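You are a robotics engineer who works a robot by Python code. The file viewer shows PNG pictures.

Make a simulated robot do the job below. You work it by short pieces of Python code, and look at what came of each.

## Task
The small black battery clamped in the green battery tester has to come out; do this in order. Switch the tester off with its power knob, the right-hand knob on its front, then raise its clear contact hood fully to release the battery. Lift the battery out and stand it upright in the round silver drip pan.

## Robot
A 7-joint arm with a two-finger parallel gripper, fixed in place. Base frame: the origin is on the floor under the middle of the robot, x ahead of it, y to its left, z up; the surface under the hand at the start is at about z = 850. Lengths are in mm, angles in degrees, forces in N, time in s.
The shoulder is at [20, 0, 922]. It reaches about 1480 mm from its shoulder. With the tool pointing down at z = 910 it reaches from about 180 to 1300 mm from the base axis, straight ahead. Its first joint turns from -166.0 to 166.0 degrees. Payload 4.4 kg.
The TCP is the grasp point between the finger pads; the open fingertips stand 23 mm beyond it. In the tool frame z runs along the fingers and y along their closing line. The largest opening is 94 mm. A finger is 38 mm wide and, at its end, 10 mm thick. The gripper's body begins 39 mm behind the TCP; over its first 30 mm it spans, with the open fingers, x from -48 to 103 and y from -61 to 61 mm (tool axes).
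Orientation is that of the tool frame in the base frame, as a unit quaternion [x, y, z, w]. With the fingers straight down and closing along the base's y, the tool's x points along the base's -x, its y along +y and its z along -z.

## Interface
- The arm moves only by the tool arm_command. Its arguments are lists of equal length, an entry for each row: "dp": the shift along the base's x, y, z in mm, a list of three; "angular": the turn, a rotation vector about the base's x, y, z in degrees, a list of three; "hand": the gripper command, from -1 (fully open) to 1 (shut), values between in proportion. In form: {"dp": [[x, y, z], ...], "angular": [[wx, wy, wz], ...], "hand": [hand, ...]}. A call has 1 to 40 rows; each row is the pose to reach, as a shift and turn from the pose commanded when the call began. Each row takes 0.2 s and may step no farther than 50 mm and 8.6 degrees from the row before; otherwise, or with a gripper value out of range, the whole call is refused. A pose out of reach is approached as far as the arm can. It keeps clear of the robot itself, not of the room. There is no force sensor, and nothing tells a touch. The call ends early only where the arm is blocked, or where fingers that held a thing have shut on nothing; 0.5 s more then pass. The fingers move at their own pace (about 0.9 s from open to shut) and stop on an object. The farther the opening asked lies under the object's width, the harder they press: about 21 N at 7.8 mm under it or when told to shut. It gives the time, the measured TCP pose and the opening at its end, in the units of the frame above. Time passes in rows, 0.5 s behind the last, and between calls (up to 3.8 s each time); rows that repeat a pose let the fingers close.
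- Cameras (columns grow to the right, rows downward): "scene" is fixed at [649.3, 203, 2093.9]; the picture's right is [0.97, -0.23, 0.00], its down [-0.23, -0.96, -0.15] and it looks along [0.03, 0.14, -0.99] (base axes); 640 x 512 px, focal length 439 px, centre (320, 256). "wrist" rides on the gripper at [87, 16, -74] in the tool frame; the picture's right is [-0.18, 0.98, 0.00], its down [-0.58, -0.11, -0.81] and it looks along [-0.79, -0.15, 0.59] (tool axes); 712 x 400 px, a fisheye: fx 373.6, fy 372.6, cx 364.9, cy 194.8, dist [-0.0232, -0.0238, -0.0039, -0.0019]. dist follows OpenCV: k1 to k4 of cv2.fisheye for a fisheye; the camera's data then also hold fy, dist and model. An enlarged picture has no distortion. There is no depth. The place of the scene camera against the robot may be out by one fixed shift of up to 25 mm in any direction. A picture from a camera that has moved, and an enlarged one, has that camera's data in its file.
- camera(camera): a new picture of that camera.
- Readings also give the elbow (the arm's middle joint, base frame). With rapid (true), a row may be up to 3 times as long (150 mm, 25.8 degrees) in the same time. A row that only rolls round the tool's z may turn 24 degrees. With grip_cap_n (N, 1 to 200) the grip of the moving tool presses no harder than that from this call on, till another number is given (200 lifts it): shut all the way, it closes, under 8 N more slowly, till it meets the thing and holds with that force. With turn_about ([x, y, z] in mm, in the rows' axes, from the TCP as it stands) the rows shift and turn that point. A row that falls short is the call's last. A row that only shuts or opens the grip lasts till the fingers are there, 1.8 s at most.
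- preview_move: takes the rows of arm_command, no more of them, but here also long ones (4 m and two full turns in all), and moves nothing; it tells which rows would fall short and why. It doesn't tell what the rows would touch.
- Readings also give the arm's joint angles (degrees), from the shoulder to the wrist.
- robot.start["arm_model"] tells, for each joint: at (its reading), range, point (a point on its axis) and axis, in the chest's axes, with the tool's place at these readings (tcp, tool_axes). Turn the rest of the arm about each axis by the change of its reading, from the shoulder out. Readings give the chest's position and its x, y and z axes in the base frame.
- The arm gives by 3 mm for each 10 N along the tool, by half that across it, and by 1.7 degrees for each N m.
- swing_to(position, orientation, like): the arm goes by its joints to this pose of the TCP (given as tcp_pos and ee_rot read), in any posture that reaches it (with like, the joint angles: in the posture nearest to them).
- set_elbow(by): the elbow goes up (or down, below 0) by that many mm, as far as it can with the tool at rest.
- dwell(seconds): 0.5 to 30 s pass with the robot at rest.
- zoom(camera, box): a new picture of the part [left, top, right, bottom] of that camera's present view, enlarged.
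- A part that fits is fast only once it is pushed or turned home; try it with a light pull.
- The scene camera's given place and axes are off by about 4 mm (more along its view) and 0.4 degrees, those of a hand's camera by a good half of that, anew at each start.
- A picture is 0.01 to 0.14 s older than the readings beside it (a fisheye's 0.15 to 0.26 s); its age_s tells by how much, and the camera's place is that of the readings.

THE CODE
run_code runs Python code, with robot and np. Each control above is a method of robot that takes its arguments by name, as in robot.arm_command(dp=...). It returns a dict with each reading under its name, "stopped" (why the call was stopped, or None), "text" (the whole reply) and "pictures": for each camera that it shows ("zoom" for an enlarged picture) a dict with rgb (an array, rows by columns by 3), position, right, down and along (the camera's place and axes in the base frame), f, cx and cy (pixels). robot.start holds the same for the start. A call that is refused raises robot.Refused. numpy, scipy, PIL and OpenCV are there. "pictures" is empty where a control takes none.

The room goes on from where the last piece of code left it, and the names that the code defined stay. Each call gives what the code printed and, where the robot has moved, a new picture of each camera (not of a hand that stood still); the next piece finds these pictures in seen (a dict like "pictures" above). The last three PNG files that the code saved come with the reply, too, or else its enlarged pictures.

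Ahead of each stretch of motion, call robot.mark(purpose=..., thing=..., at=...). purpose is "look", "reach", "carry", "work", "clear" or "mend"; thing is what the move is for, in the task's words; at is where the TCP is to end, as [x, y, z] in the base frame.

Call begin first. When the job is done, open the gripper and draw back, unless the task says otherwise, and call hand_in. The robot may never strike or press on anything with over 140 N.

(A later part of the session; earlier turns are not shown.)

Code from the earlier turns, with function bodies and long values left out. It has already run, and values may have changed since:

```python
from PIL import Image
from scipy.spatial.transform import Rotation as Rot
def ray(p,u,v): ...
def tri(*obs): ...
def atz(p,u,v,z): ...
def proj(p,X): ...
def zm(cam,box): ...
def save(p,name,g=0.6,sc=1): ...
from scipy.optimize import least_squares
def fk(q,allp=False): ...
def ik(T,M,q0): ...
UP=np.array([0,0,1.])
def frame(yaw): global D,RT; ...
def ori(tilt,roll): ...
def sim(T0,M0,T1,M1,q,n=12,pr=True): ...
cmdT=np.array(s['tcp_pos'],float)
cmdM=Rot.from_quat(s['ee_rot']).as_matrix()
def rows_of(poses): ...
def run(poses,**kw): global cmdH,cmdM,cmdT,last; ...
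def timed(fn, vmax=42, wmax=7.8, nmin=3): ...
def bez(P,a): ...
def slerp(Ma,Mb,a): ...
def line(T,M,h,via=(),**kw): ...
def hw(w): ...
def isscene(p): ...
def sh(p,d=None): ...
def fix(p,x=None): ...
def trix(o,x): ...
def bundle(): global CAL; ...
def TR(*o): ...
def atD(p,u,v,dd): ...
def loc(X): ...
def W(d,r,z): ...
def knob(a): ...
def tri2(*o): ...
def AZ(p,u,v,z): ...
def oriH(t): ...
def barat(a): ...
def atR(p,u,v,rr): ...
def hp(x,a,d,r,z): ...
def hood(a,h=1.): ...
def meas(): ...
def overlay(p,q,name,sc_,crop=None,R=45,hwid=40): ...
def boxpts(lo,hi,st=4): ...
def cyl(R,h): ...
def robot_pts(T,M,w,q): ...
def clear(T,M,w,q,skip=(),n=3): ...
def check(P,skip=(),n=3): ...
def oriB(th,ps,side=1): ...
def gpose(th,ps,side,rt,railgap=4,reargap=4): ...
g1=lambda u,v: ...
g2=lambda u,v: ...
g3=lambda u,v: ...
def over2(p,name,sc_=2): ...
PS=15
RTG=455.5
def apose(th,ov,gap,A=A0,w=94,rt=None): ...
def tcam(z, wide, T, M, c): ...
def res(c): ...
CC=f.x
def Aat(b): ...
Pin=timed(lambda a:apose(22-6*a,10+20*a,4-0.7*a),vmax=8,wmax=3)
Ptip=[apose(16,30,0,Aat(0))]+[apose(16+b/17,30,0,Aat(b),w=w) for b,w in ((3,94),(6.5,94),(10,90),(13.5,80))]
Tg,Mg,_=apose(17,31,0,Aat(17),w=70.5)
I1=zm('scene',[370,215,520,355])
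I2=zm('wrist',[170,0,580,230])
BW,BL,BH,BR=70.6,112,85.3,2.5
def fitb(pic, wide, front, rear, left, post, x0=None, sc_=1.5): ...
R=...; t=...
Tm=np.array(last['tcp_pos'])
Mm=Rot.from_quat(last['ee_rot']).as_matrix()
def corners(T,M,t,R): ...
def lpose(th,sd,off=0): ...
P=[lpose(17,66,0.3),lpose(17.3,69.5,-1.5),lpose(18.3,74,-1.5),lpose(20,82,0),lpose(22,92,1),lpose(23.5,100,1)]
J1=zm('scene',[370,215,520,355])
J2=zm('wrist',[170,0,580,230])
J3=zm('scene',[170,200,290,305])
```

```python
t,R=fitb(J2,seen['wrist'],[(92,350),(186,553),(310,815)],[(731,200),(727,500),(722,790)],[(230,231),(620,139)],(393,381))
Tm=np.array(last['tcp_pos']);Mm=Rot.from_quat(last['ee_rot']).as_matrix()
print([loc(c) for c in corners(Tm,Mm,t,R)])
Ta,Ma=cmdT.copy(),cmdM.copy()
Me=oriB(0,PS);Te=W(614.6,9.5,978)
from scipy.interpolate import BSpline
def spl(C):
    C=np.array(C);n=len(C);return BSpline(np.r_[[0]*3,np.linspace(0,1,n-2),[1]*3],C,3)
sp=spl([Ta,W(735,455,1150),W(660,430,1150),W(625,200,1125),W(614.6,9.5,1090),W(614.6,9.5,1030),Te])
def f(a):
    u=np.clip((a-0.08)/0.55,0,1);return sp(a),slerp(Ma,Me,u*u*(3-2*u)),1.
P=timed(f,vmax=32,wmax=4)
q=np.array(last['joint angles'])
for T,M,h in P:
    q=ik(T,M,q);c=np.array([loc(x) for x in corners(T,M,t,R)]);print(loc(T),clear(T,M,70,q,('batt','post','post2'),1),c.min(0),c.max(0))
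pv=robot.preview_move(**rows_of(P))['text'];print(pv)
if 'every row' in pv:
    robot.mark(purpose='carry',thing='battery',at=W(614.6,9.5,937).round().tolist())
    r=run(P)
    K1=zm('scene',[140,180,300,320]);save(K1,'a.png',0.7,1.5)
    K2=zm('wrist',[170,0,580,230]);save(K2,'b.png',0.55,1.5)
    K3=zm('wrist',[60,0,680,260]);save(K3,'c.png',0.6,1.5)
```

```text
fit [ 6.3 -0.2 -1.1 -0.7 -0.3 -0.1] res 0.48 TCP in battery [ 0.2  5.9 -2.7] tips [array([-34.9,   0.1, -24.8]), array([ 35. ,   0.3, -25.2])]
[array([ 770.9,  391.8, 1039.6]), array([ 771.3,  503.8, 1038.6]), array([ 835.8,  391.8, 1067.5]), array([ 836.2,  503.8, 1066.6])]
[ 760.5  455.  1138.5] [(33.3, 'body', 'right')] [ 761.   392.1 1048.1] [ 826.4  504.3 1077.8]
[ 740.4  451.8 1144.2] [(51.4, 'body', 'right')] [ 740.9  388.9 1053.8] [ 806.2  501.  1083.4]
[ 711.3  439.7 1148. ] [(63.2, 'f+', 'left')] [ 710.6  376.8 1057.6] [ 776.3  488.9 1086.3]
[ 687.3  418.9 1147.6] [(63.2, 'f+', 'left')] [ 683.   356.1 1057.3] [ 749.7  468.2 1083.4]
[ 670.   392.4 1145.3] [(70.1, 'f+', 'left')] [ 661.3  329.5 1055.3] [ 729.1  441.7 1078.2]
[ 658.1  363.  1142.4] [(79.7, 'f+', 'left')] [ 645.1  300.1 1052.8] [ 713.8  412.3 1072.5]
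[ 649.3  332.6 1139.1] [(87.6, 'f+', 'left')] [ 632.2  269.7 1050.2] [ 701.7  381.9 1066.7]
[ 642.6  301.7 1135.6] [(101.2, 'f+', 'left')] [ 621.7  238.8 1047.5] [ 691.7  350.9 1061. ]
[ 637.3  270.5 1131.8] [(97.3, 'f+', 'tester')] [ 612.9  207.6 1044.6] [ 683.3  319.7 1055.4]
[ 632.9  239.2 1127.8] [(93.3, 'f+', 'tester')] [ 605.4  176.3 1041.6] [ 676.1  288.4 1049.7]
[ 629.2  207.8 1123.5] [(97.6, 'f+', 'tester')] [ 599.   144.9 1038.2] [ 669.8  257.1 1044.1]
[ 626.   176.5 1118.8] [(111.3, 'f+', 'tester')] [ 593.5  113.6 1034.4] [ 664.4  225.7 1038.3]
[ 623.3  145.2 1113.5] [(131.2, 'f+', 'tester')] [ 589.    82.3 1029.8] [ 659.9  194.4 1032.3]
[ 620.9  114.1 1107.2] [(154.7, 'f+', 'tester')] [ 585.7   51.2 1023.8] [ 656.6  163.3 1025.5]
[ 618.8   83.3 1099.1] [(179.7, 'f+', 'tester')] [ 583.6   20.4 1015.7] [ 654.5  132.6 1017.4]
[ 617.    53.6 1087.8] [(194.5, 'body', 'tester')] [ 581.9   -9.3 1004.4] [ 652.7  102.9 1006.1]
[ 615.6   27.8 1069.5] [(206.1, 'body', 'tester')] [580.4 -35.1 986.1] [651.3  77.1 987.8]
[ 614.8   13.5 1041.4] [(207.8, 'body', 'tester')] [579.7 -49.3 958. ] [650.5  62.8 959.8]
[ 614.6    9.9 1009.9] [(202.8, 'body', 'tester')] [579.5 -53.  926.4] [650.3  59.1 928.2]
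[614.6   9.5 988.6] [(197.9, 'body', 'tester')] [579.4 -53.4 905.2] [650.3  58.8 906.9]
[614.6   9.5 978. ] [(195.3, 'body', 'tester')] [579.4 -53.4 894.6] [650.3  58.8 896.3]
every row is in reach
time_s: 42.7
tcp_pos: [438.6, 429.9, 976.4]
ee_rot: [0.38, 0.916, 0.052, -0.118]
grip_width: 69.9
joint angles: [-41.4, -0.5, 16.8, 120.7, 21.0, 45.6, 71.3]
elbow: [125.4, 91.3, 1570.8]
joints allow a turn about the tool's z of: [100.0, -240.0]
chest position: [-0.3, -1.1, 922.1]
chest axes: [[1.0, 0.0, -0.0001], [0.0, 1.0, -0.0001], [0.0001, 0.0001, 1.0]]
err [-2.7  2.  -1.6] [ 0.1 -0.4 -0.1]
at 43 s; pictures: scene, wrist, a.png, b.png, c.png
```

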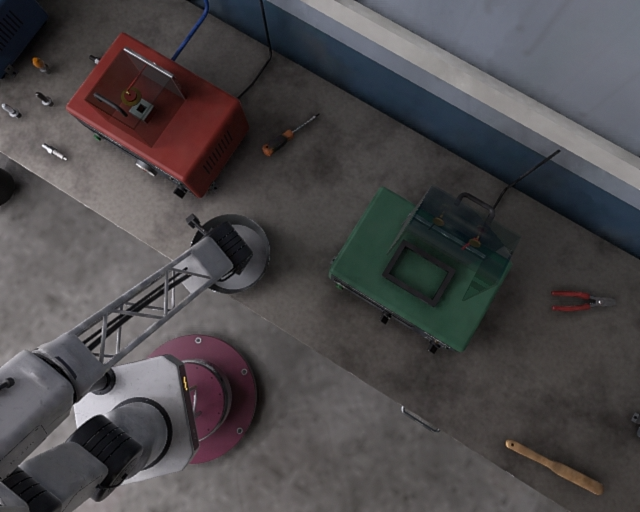

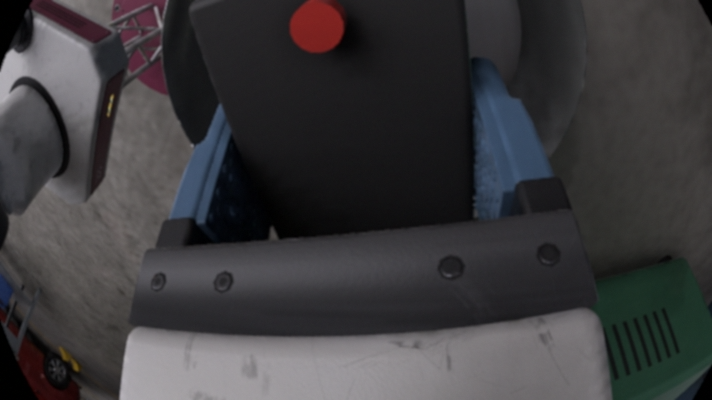

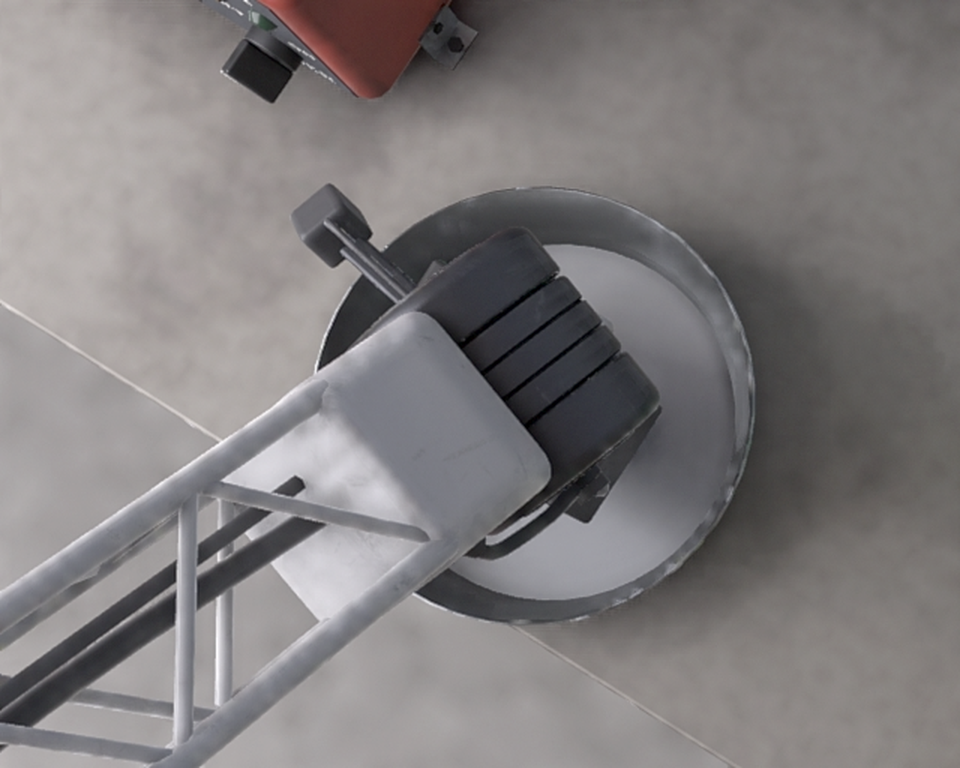

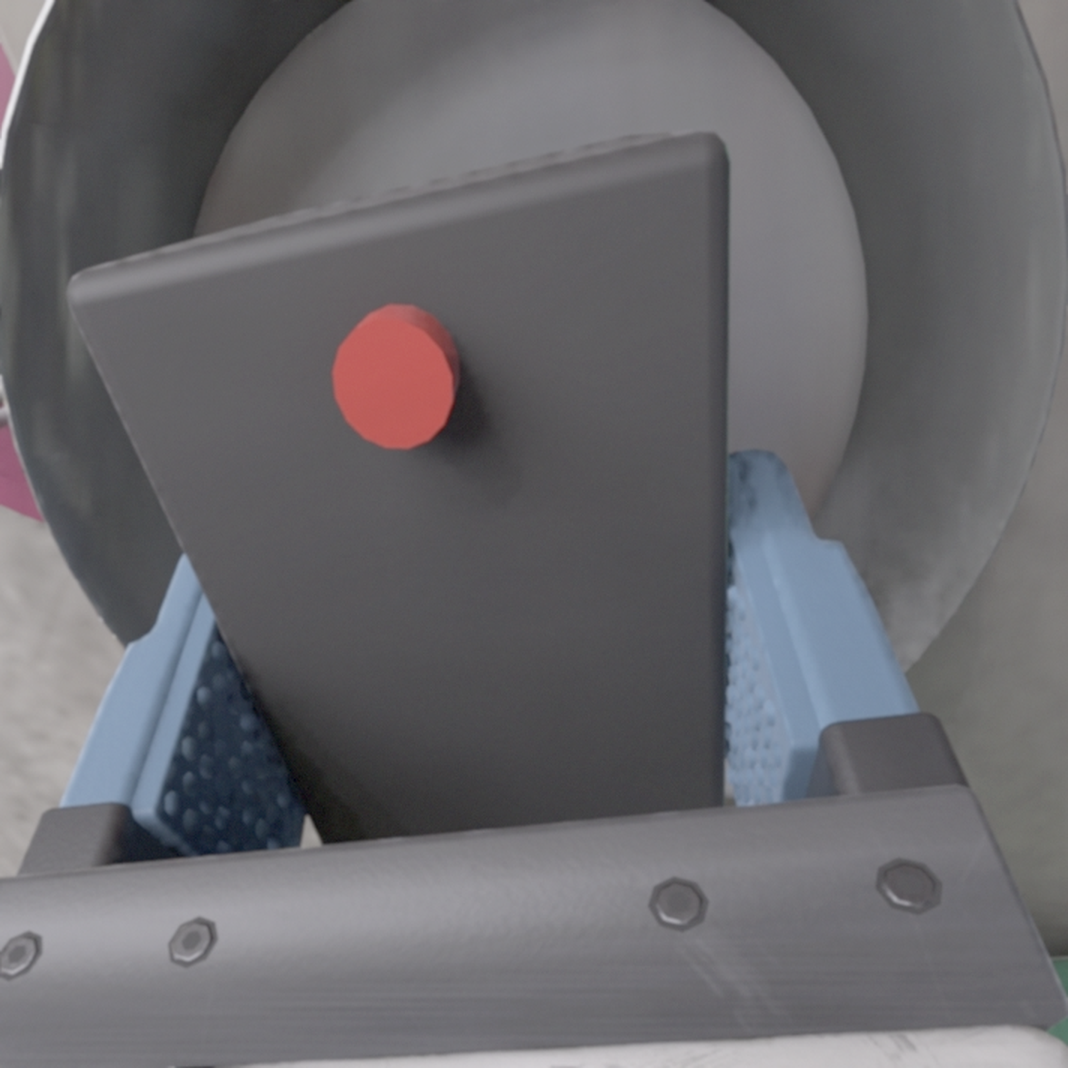

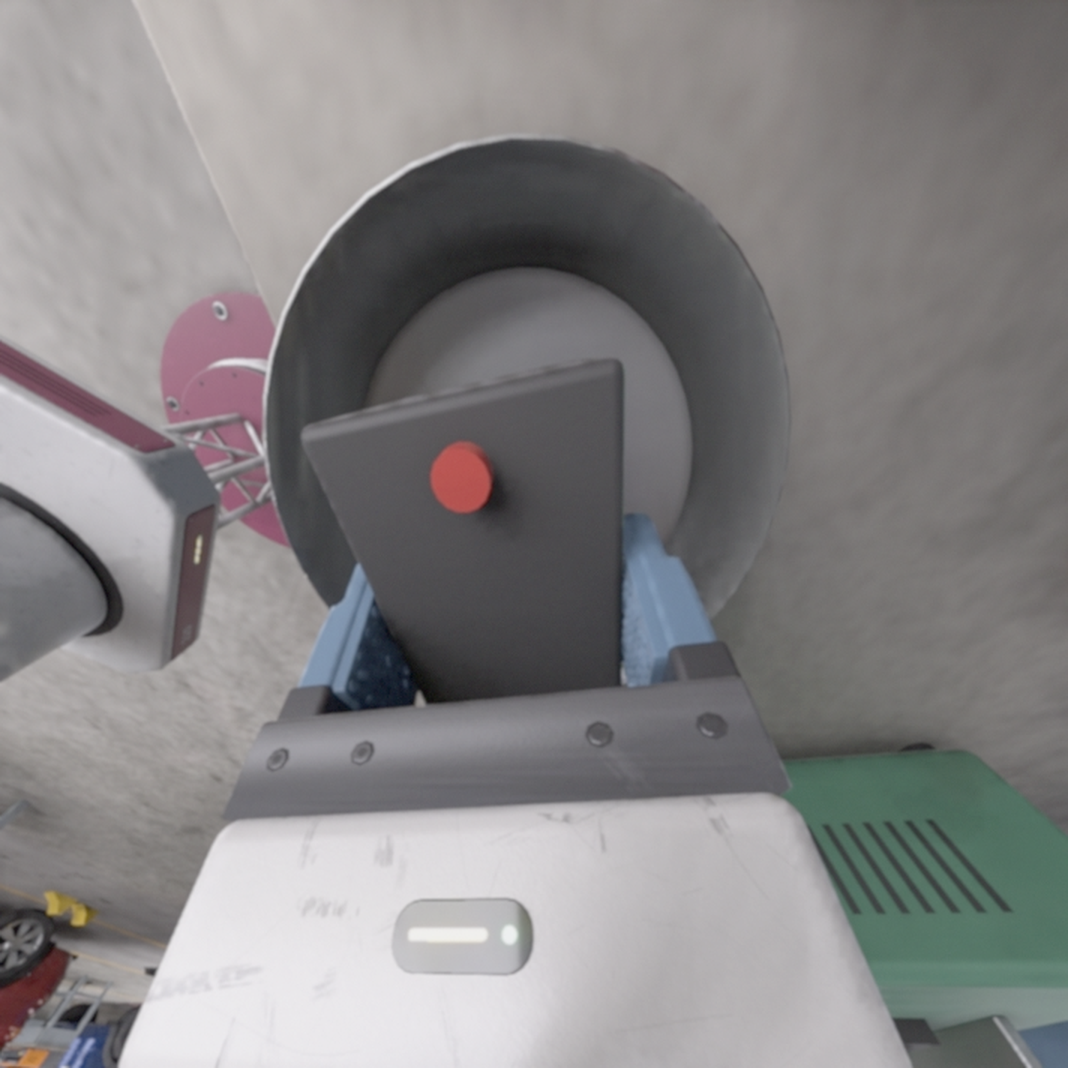

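```python
def circ(p,L,z,sc_=1.5):
    X=np.array([loc(atz(fix(p),u/sc_,v/sc_,z))[:2] for u,v in L])
    f=least_squares(lambda x:np.linalg.norm(X-x[:2],axis=1)-x[2],[614,3,90]);return f.x.round(1),np.abs(f.fun).max().round(1)
Lw=[(196,228),(228,138),(300,42),(350,3),(712,3),(800,95),(855,215),(868,320),(855,430),(822,505)]
Ls=[(272,415),(515,180),(747,420),(510,653),(385,215),(690,571),(400,628)]
for z in (845,850,855,860,865): print(z,circ(K2,Lw,z),circ(J3,Ls,z))
Tm=np.array(last['tcp_pos']);Mm=Rot.from_quat(last['ee_rot']).as_matrix()
print([loc(c) for c in corners(Tm,Mm,t,R)], fix(K2)['position']-(Tm+Mm@CC))
```

```text
845 (array([615.8,   2.5,  94.2]), np.float64(0.6)) (array([616.1,   0.7,  93.8]), np.float64(1.1))
850 (array([616.2,   1.1,  92.1]), np.float64(0.5)) (array([616. ,   2. ,  93.5]), np.float64(1.1))
855 (array([ 6.164e+02, -3.000e-01,  9.010e+01]), np.float64(0.5)) (array([616. ,   3.3,  93.1]), np.float64(1.1))
860 (array([616.8,  -1.7,  87.9]), np.float64(0.6)) (array([615.9,   4.5,  92.7]), np.float64(1.1))
865 (array([617.1,  -3. ,  85.9]), np.float64(0.5)) (array([615.8,   5.8,  92.4]), np.float64(1.0))
[array([579.5, -56.4, 893.9]), array([579.6,  55.6, 893. ]), array([650.1, -56.4, 894.7]), array([650.2,  55.6, 893.8])] [-2.19136891  1.03726684  0.443839  ]
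at 43 s; pictures: none, as the robot has not moved
```

```python
Ta=cmdT.copy();Te=W(615.3,10,931.5)
P=[(Ta+(Te-Ta)*a,cmdM,1.) for a in (0.15,0.4,0.63,0.79,0.89,0.95,1)]
robot.mark(purpose='carry',thing='battery',at=Te.round().tolist())
r=run(P)
L2=zm('wrist',[170,0,580,230]);save(L2,'b.png',0.55,1.5)
L3=zm('wrist',[60,0,680,260]);save(L3,'c.png',0.6,1.5)
```

```text
time_s: 44.4
tcp_pos: [442.1, 428.7, 934.2]
ee_rot: [0.38, 0.915, 0.052, -0.122]
grip_width: 70.0
joint angles: [-41.1, 3.8, 14.9, 122.9, 23.0, 41.7, 68.4]
elbow: [154.1, 119.9, 1562.8]
joints allow a turn about the tool's z of: [100.0, -240.0]
chest position: [-0.3, -1.1, 922.1]
chest axes: [[1.0, 0.0, 0.0], [0.0, 1.0, 0.0], [0.0, 0.0, 1.0]]
err [-0.1  0.7  2.7] [ 0.3  0.1 -0.1]
at 44 s; pictures: scene, wrist, b.png, c.png
```

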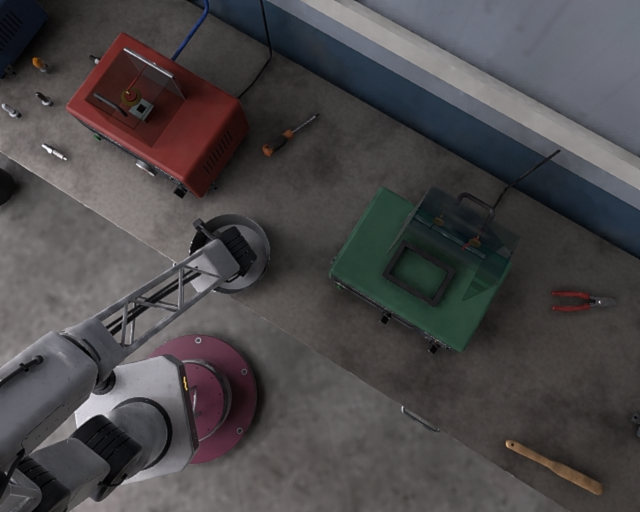

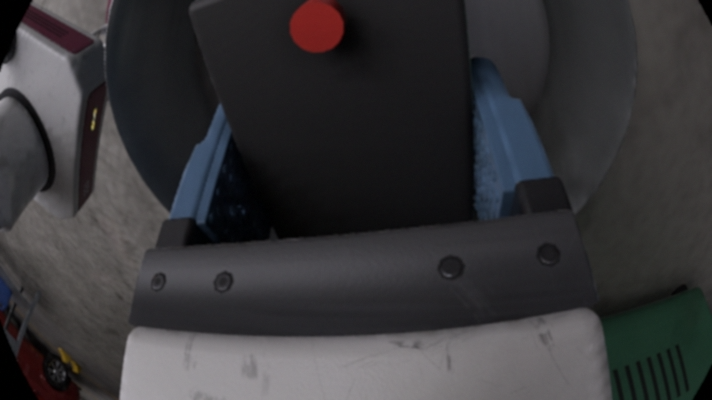

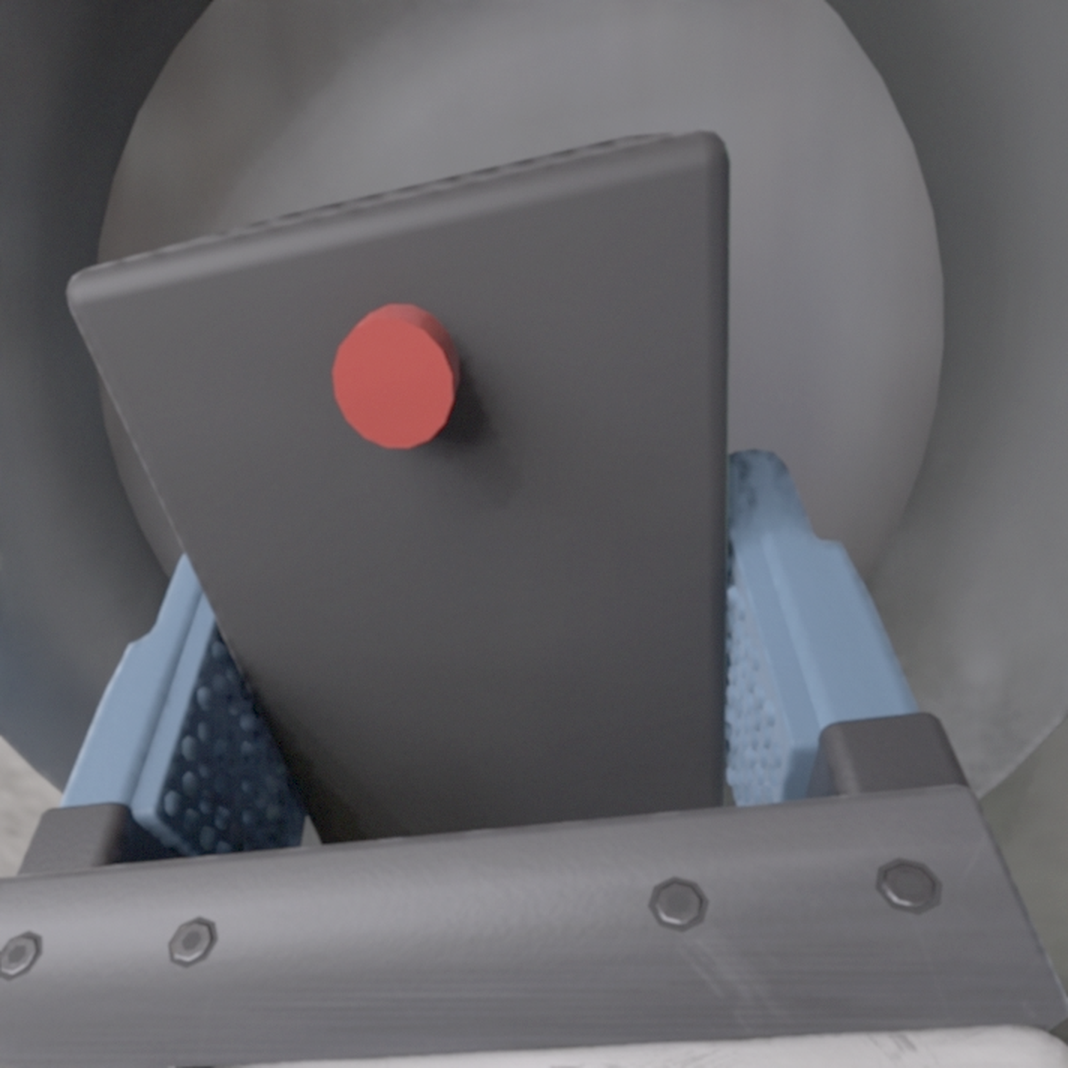

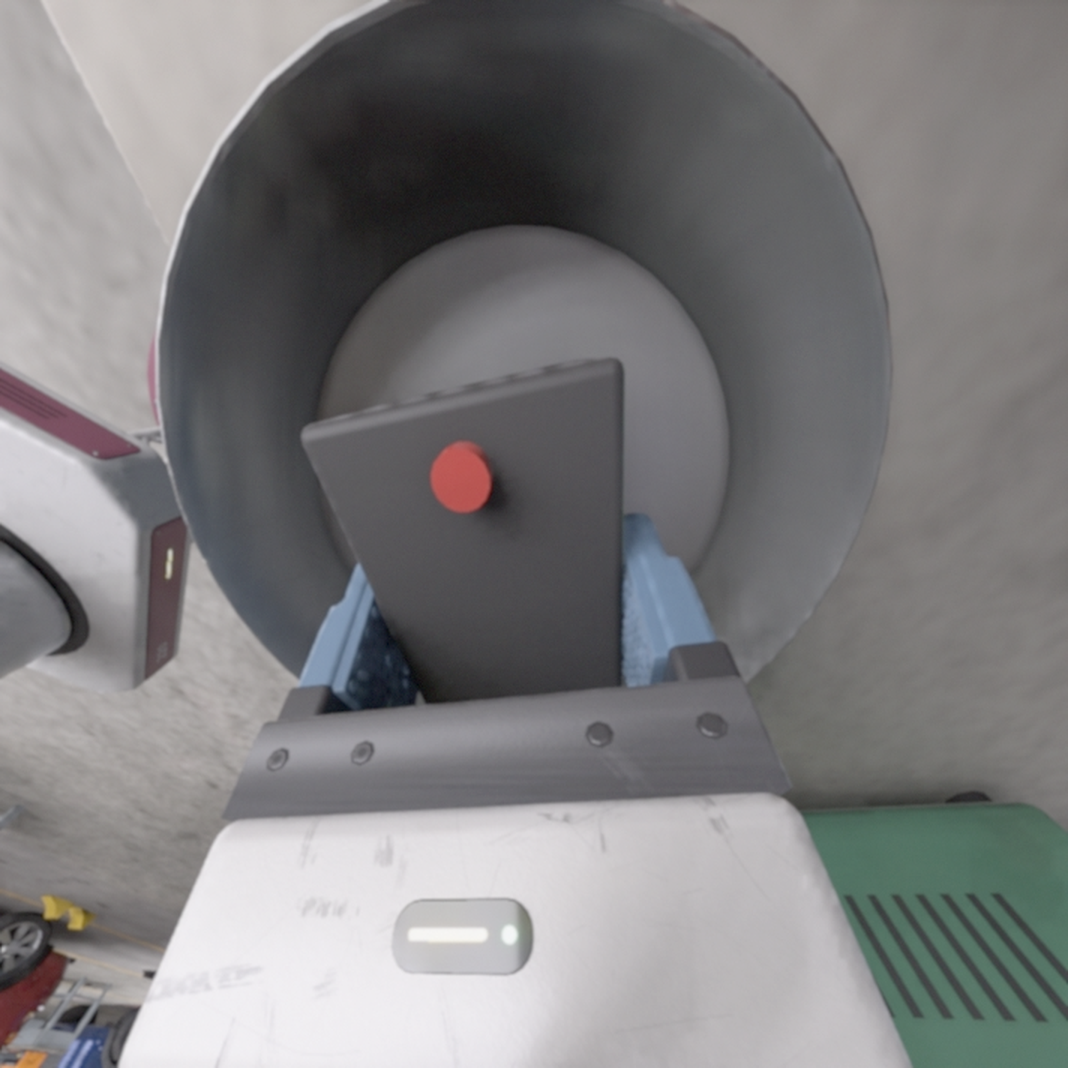

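```python
Ta=cmdT.copy();Ma=cmdM.copy();Te=Ta+200*UP
P=[(Ta,Ma,-1.)]+timed(lambda a:(Ta+(Te-Ta)*a,Ma,-1.))
robot.mark(purpose='clear',thing='battery',at=Te.round().tolist())
r=run(P)
N1=zm('scene',[140,180,300,320]);save(N1,'a.png',0.6,1.3)
N2=zm('scene',[320,170,540,370]);save(N2,'b.png',0.55,1.5)
N3=zm('scene',[440,200,560,310])
N4=zm('scene',[415,325,460,361])
Image.fromarray((255*(np.hstack([N3['rgb'],N4['rgb']])/255.)**0.55).astype(np.uint8)).save('c.png')
```

```text
time_s: 46.9
tcp_pos: [442.5, 428.4, 1132.1]
ee_rot: [0.38, 0.915, 0.052, -0.122]
grip_width: 94.0
joint angles: [-41.1, -3.7, 7.4, 118.4, 17.5, 60.1, 77.1]
elbow: [55.8, 30.8, 1593.5]
joints allow a turn about the tool's z of: [90.0, -250.0]
chest position: [-0.3, -1.1, 922.1]
chest axes: [[1.0, 0.0, 0.0], [0.0, 1.0, 0.0], [0.0, 0.0, 1.0]]
err [0.3 0.4 0.6] [ 0.3  0.1 -0.1]
at 47 s; pictures: scene, wrist, a.png, b.png, c.png
```

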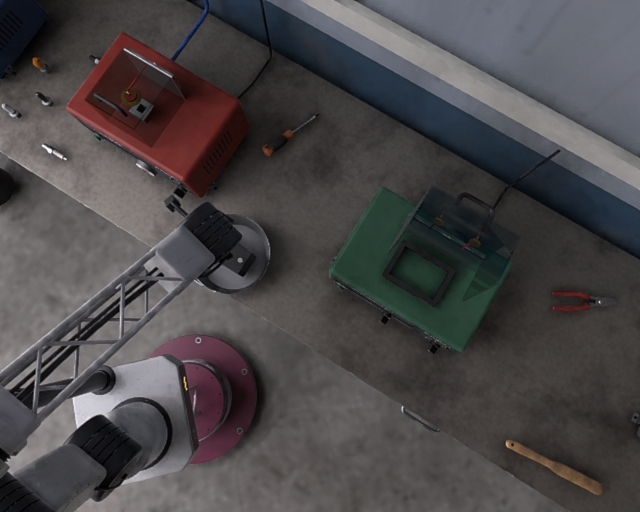

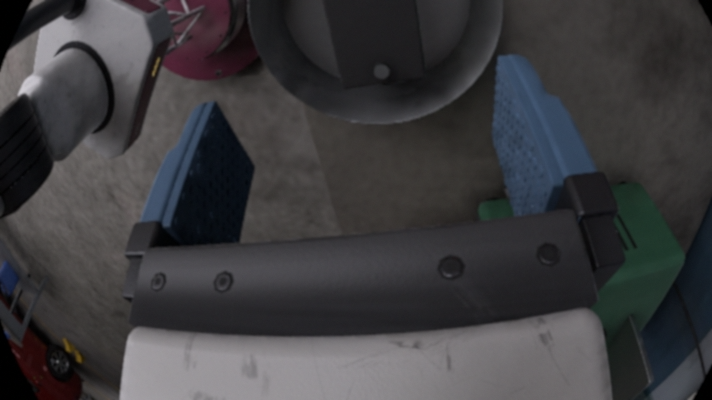

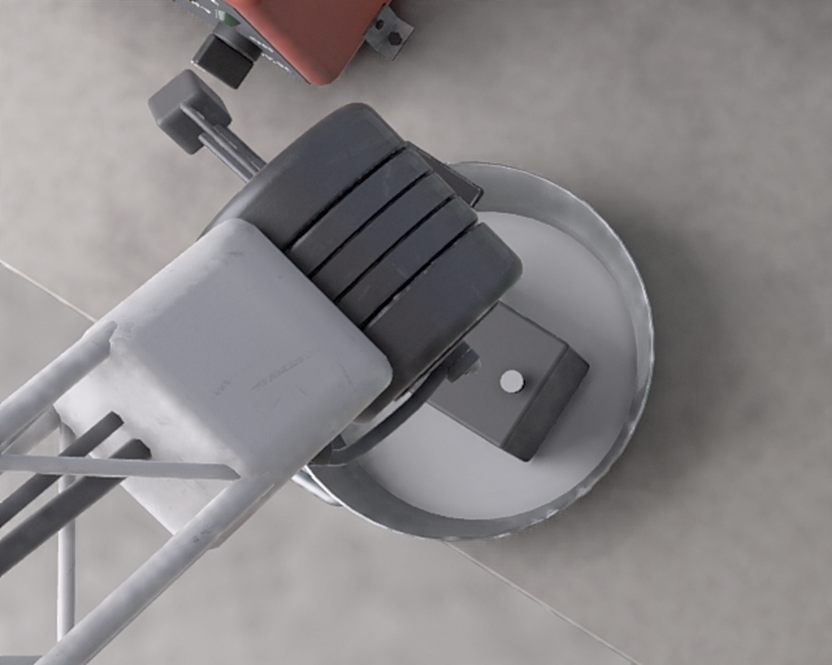

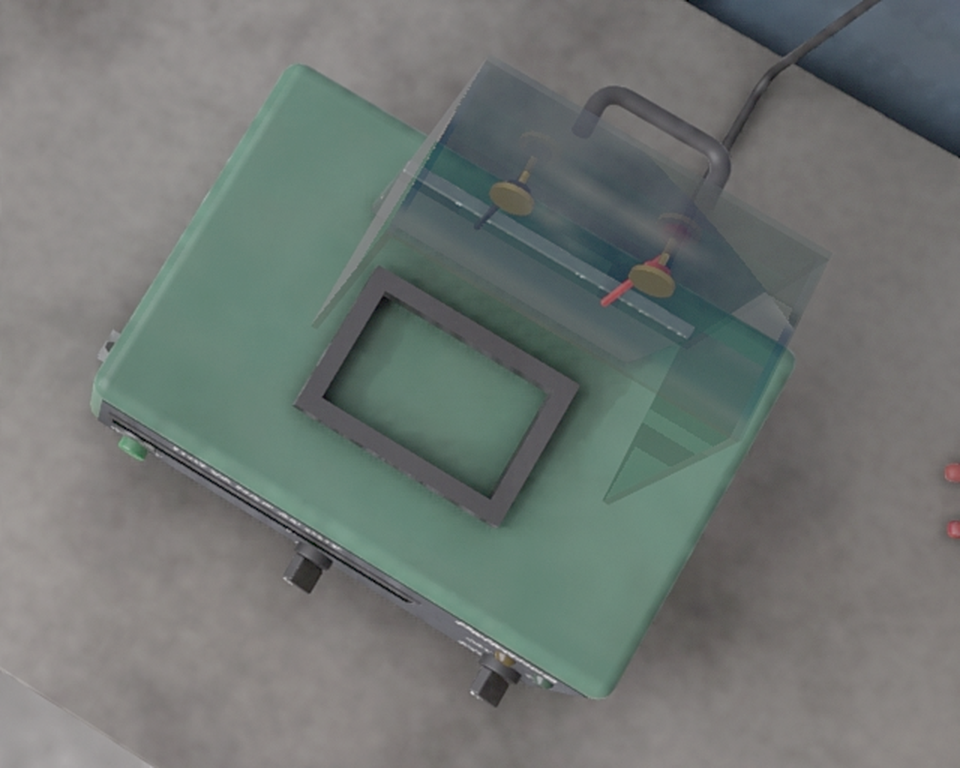

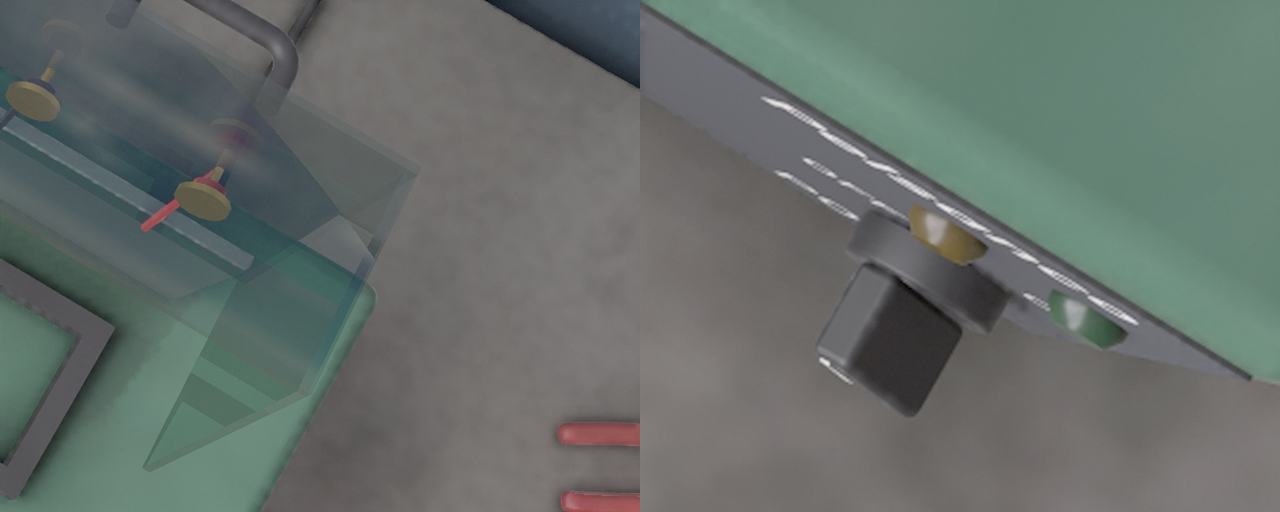

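Request:
hand_in()

```text
Handed in.
```

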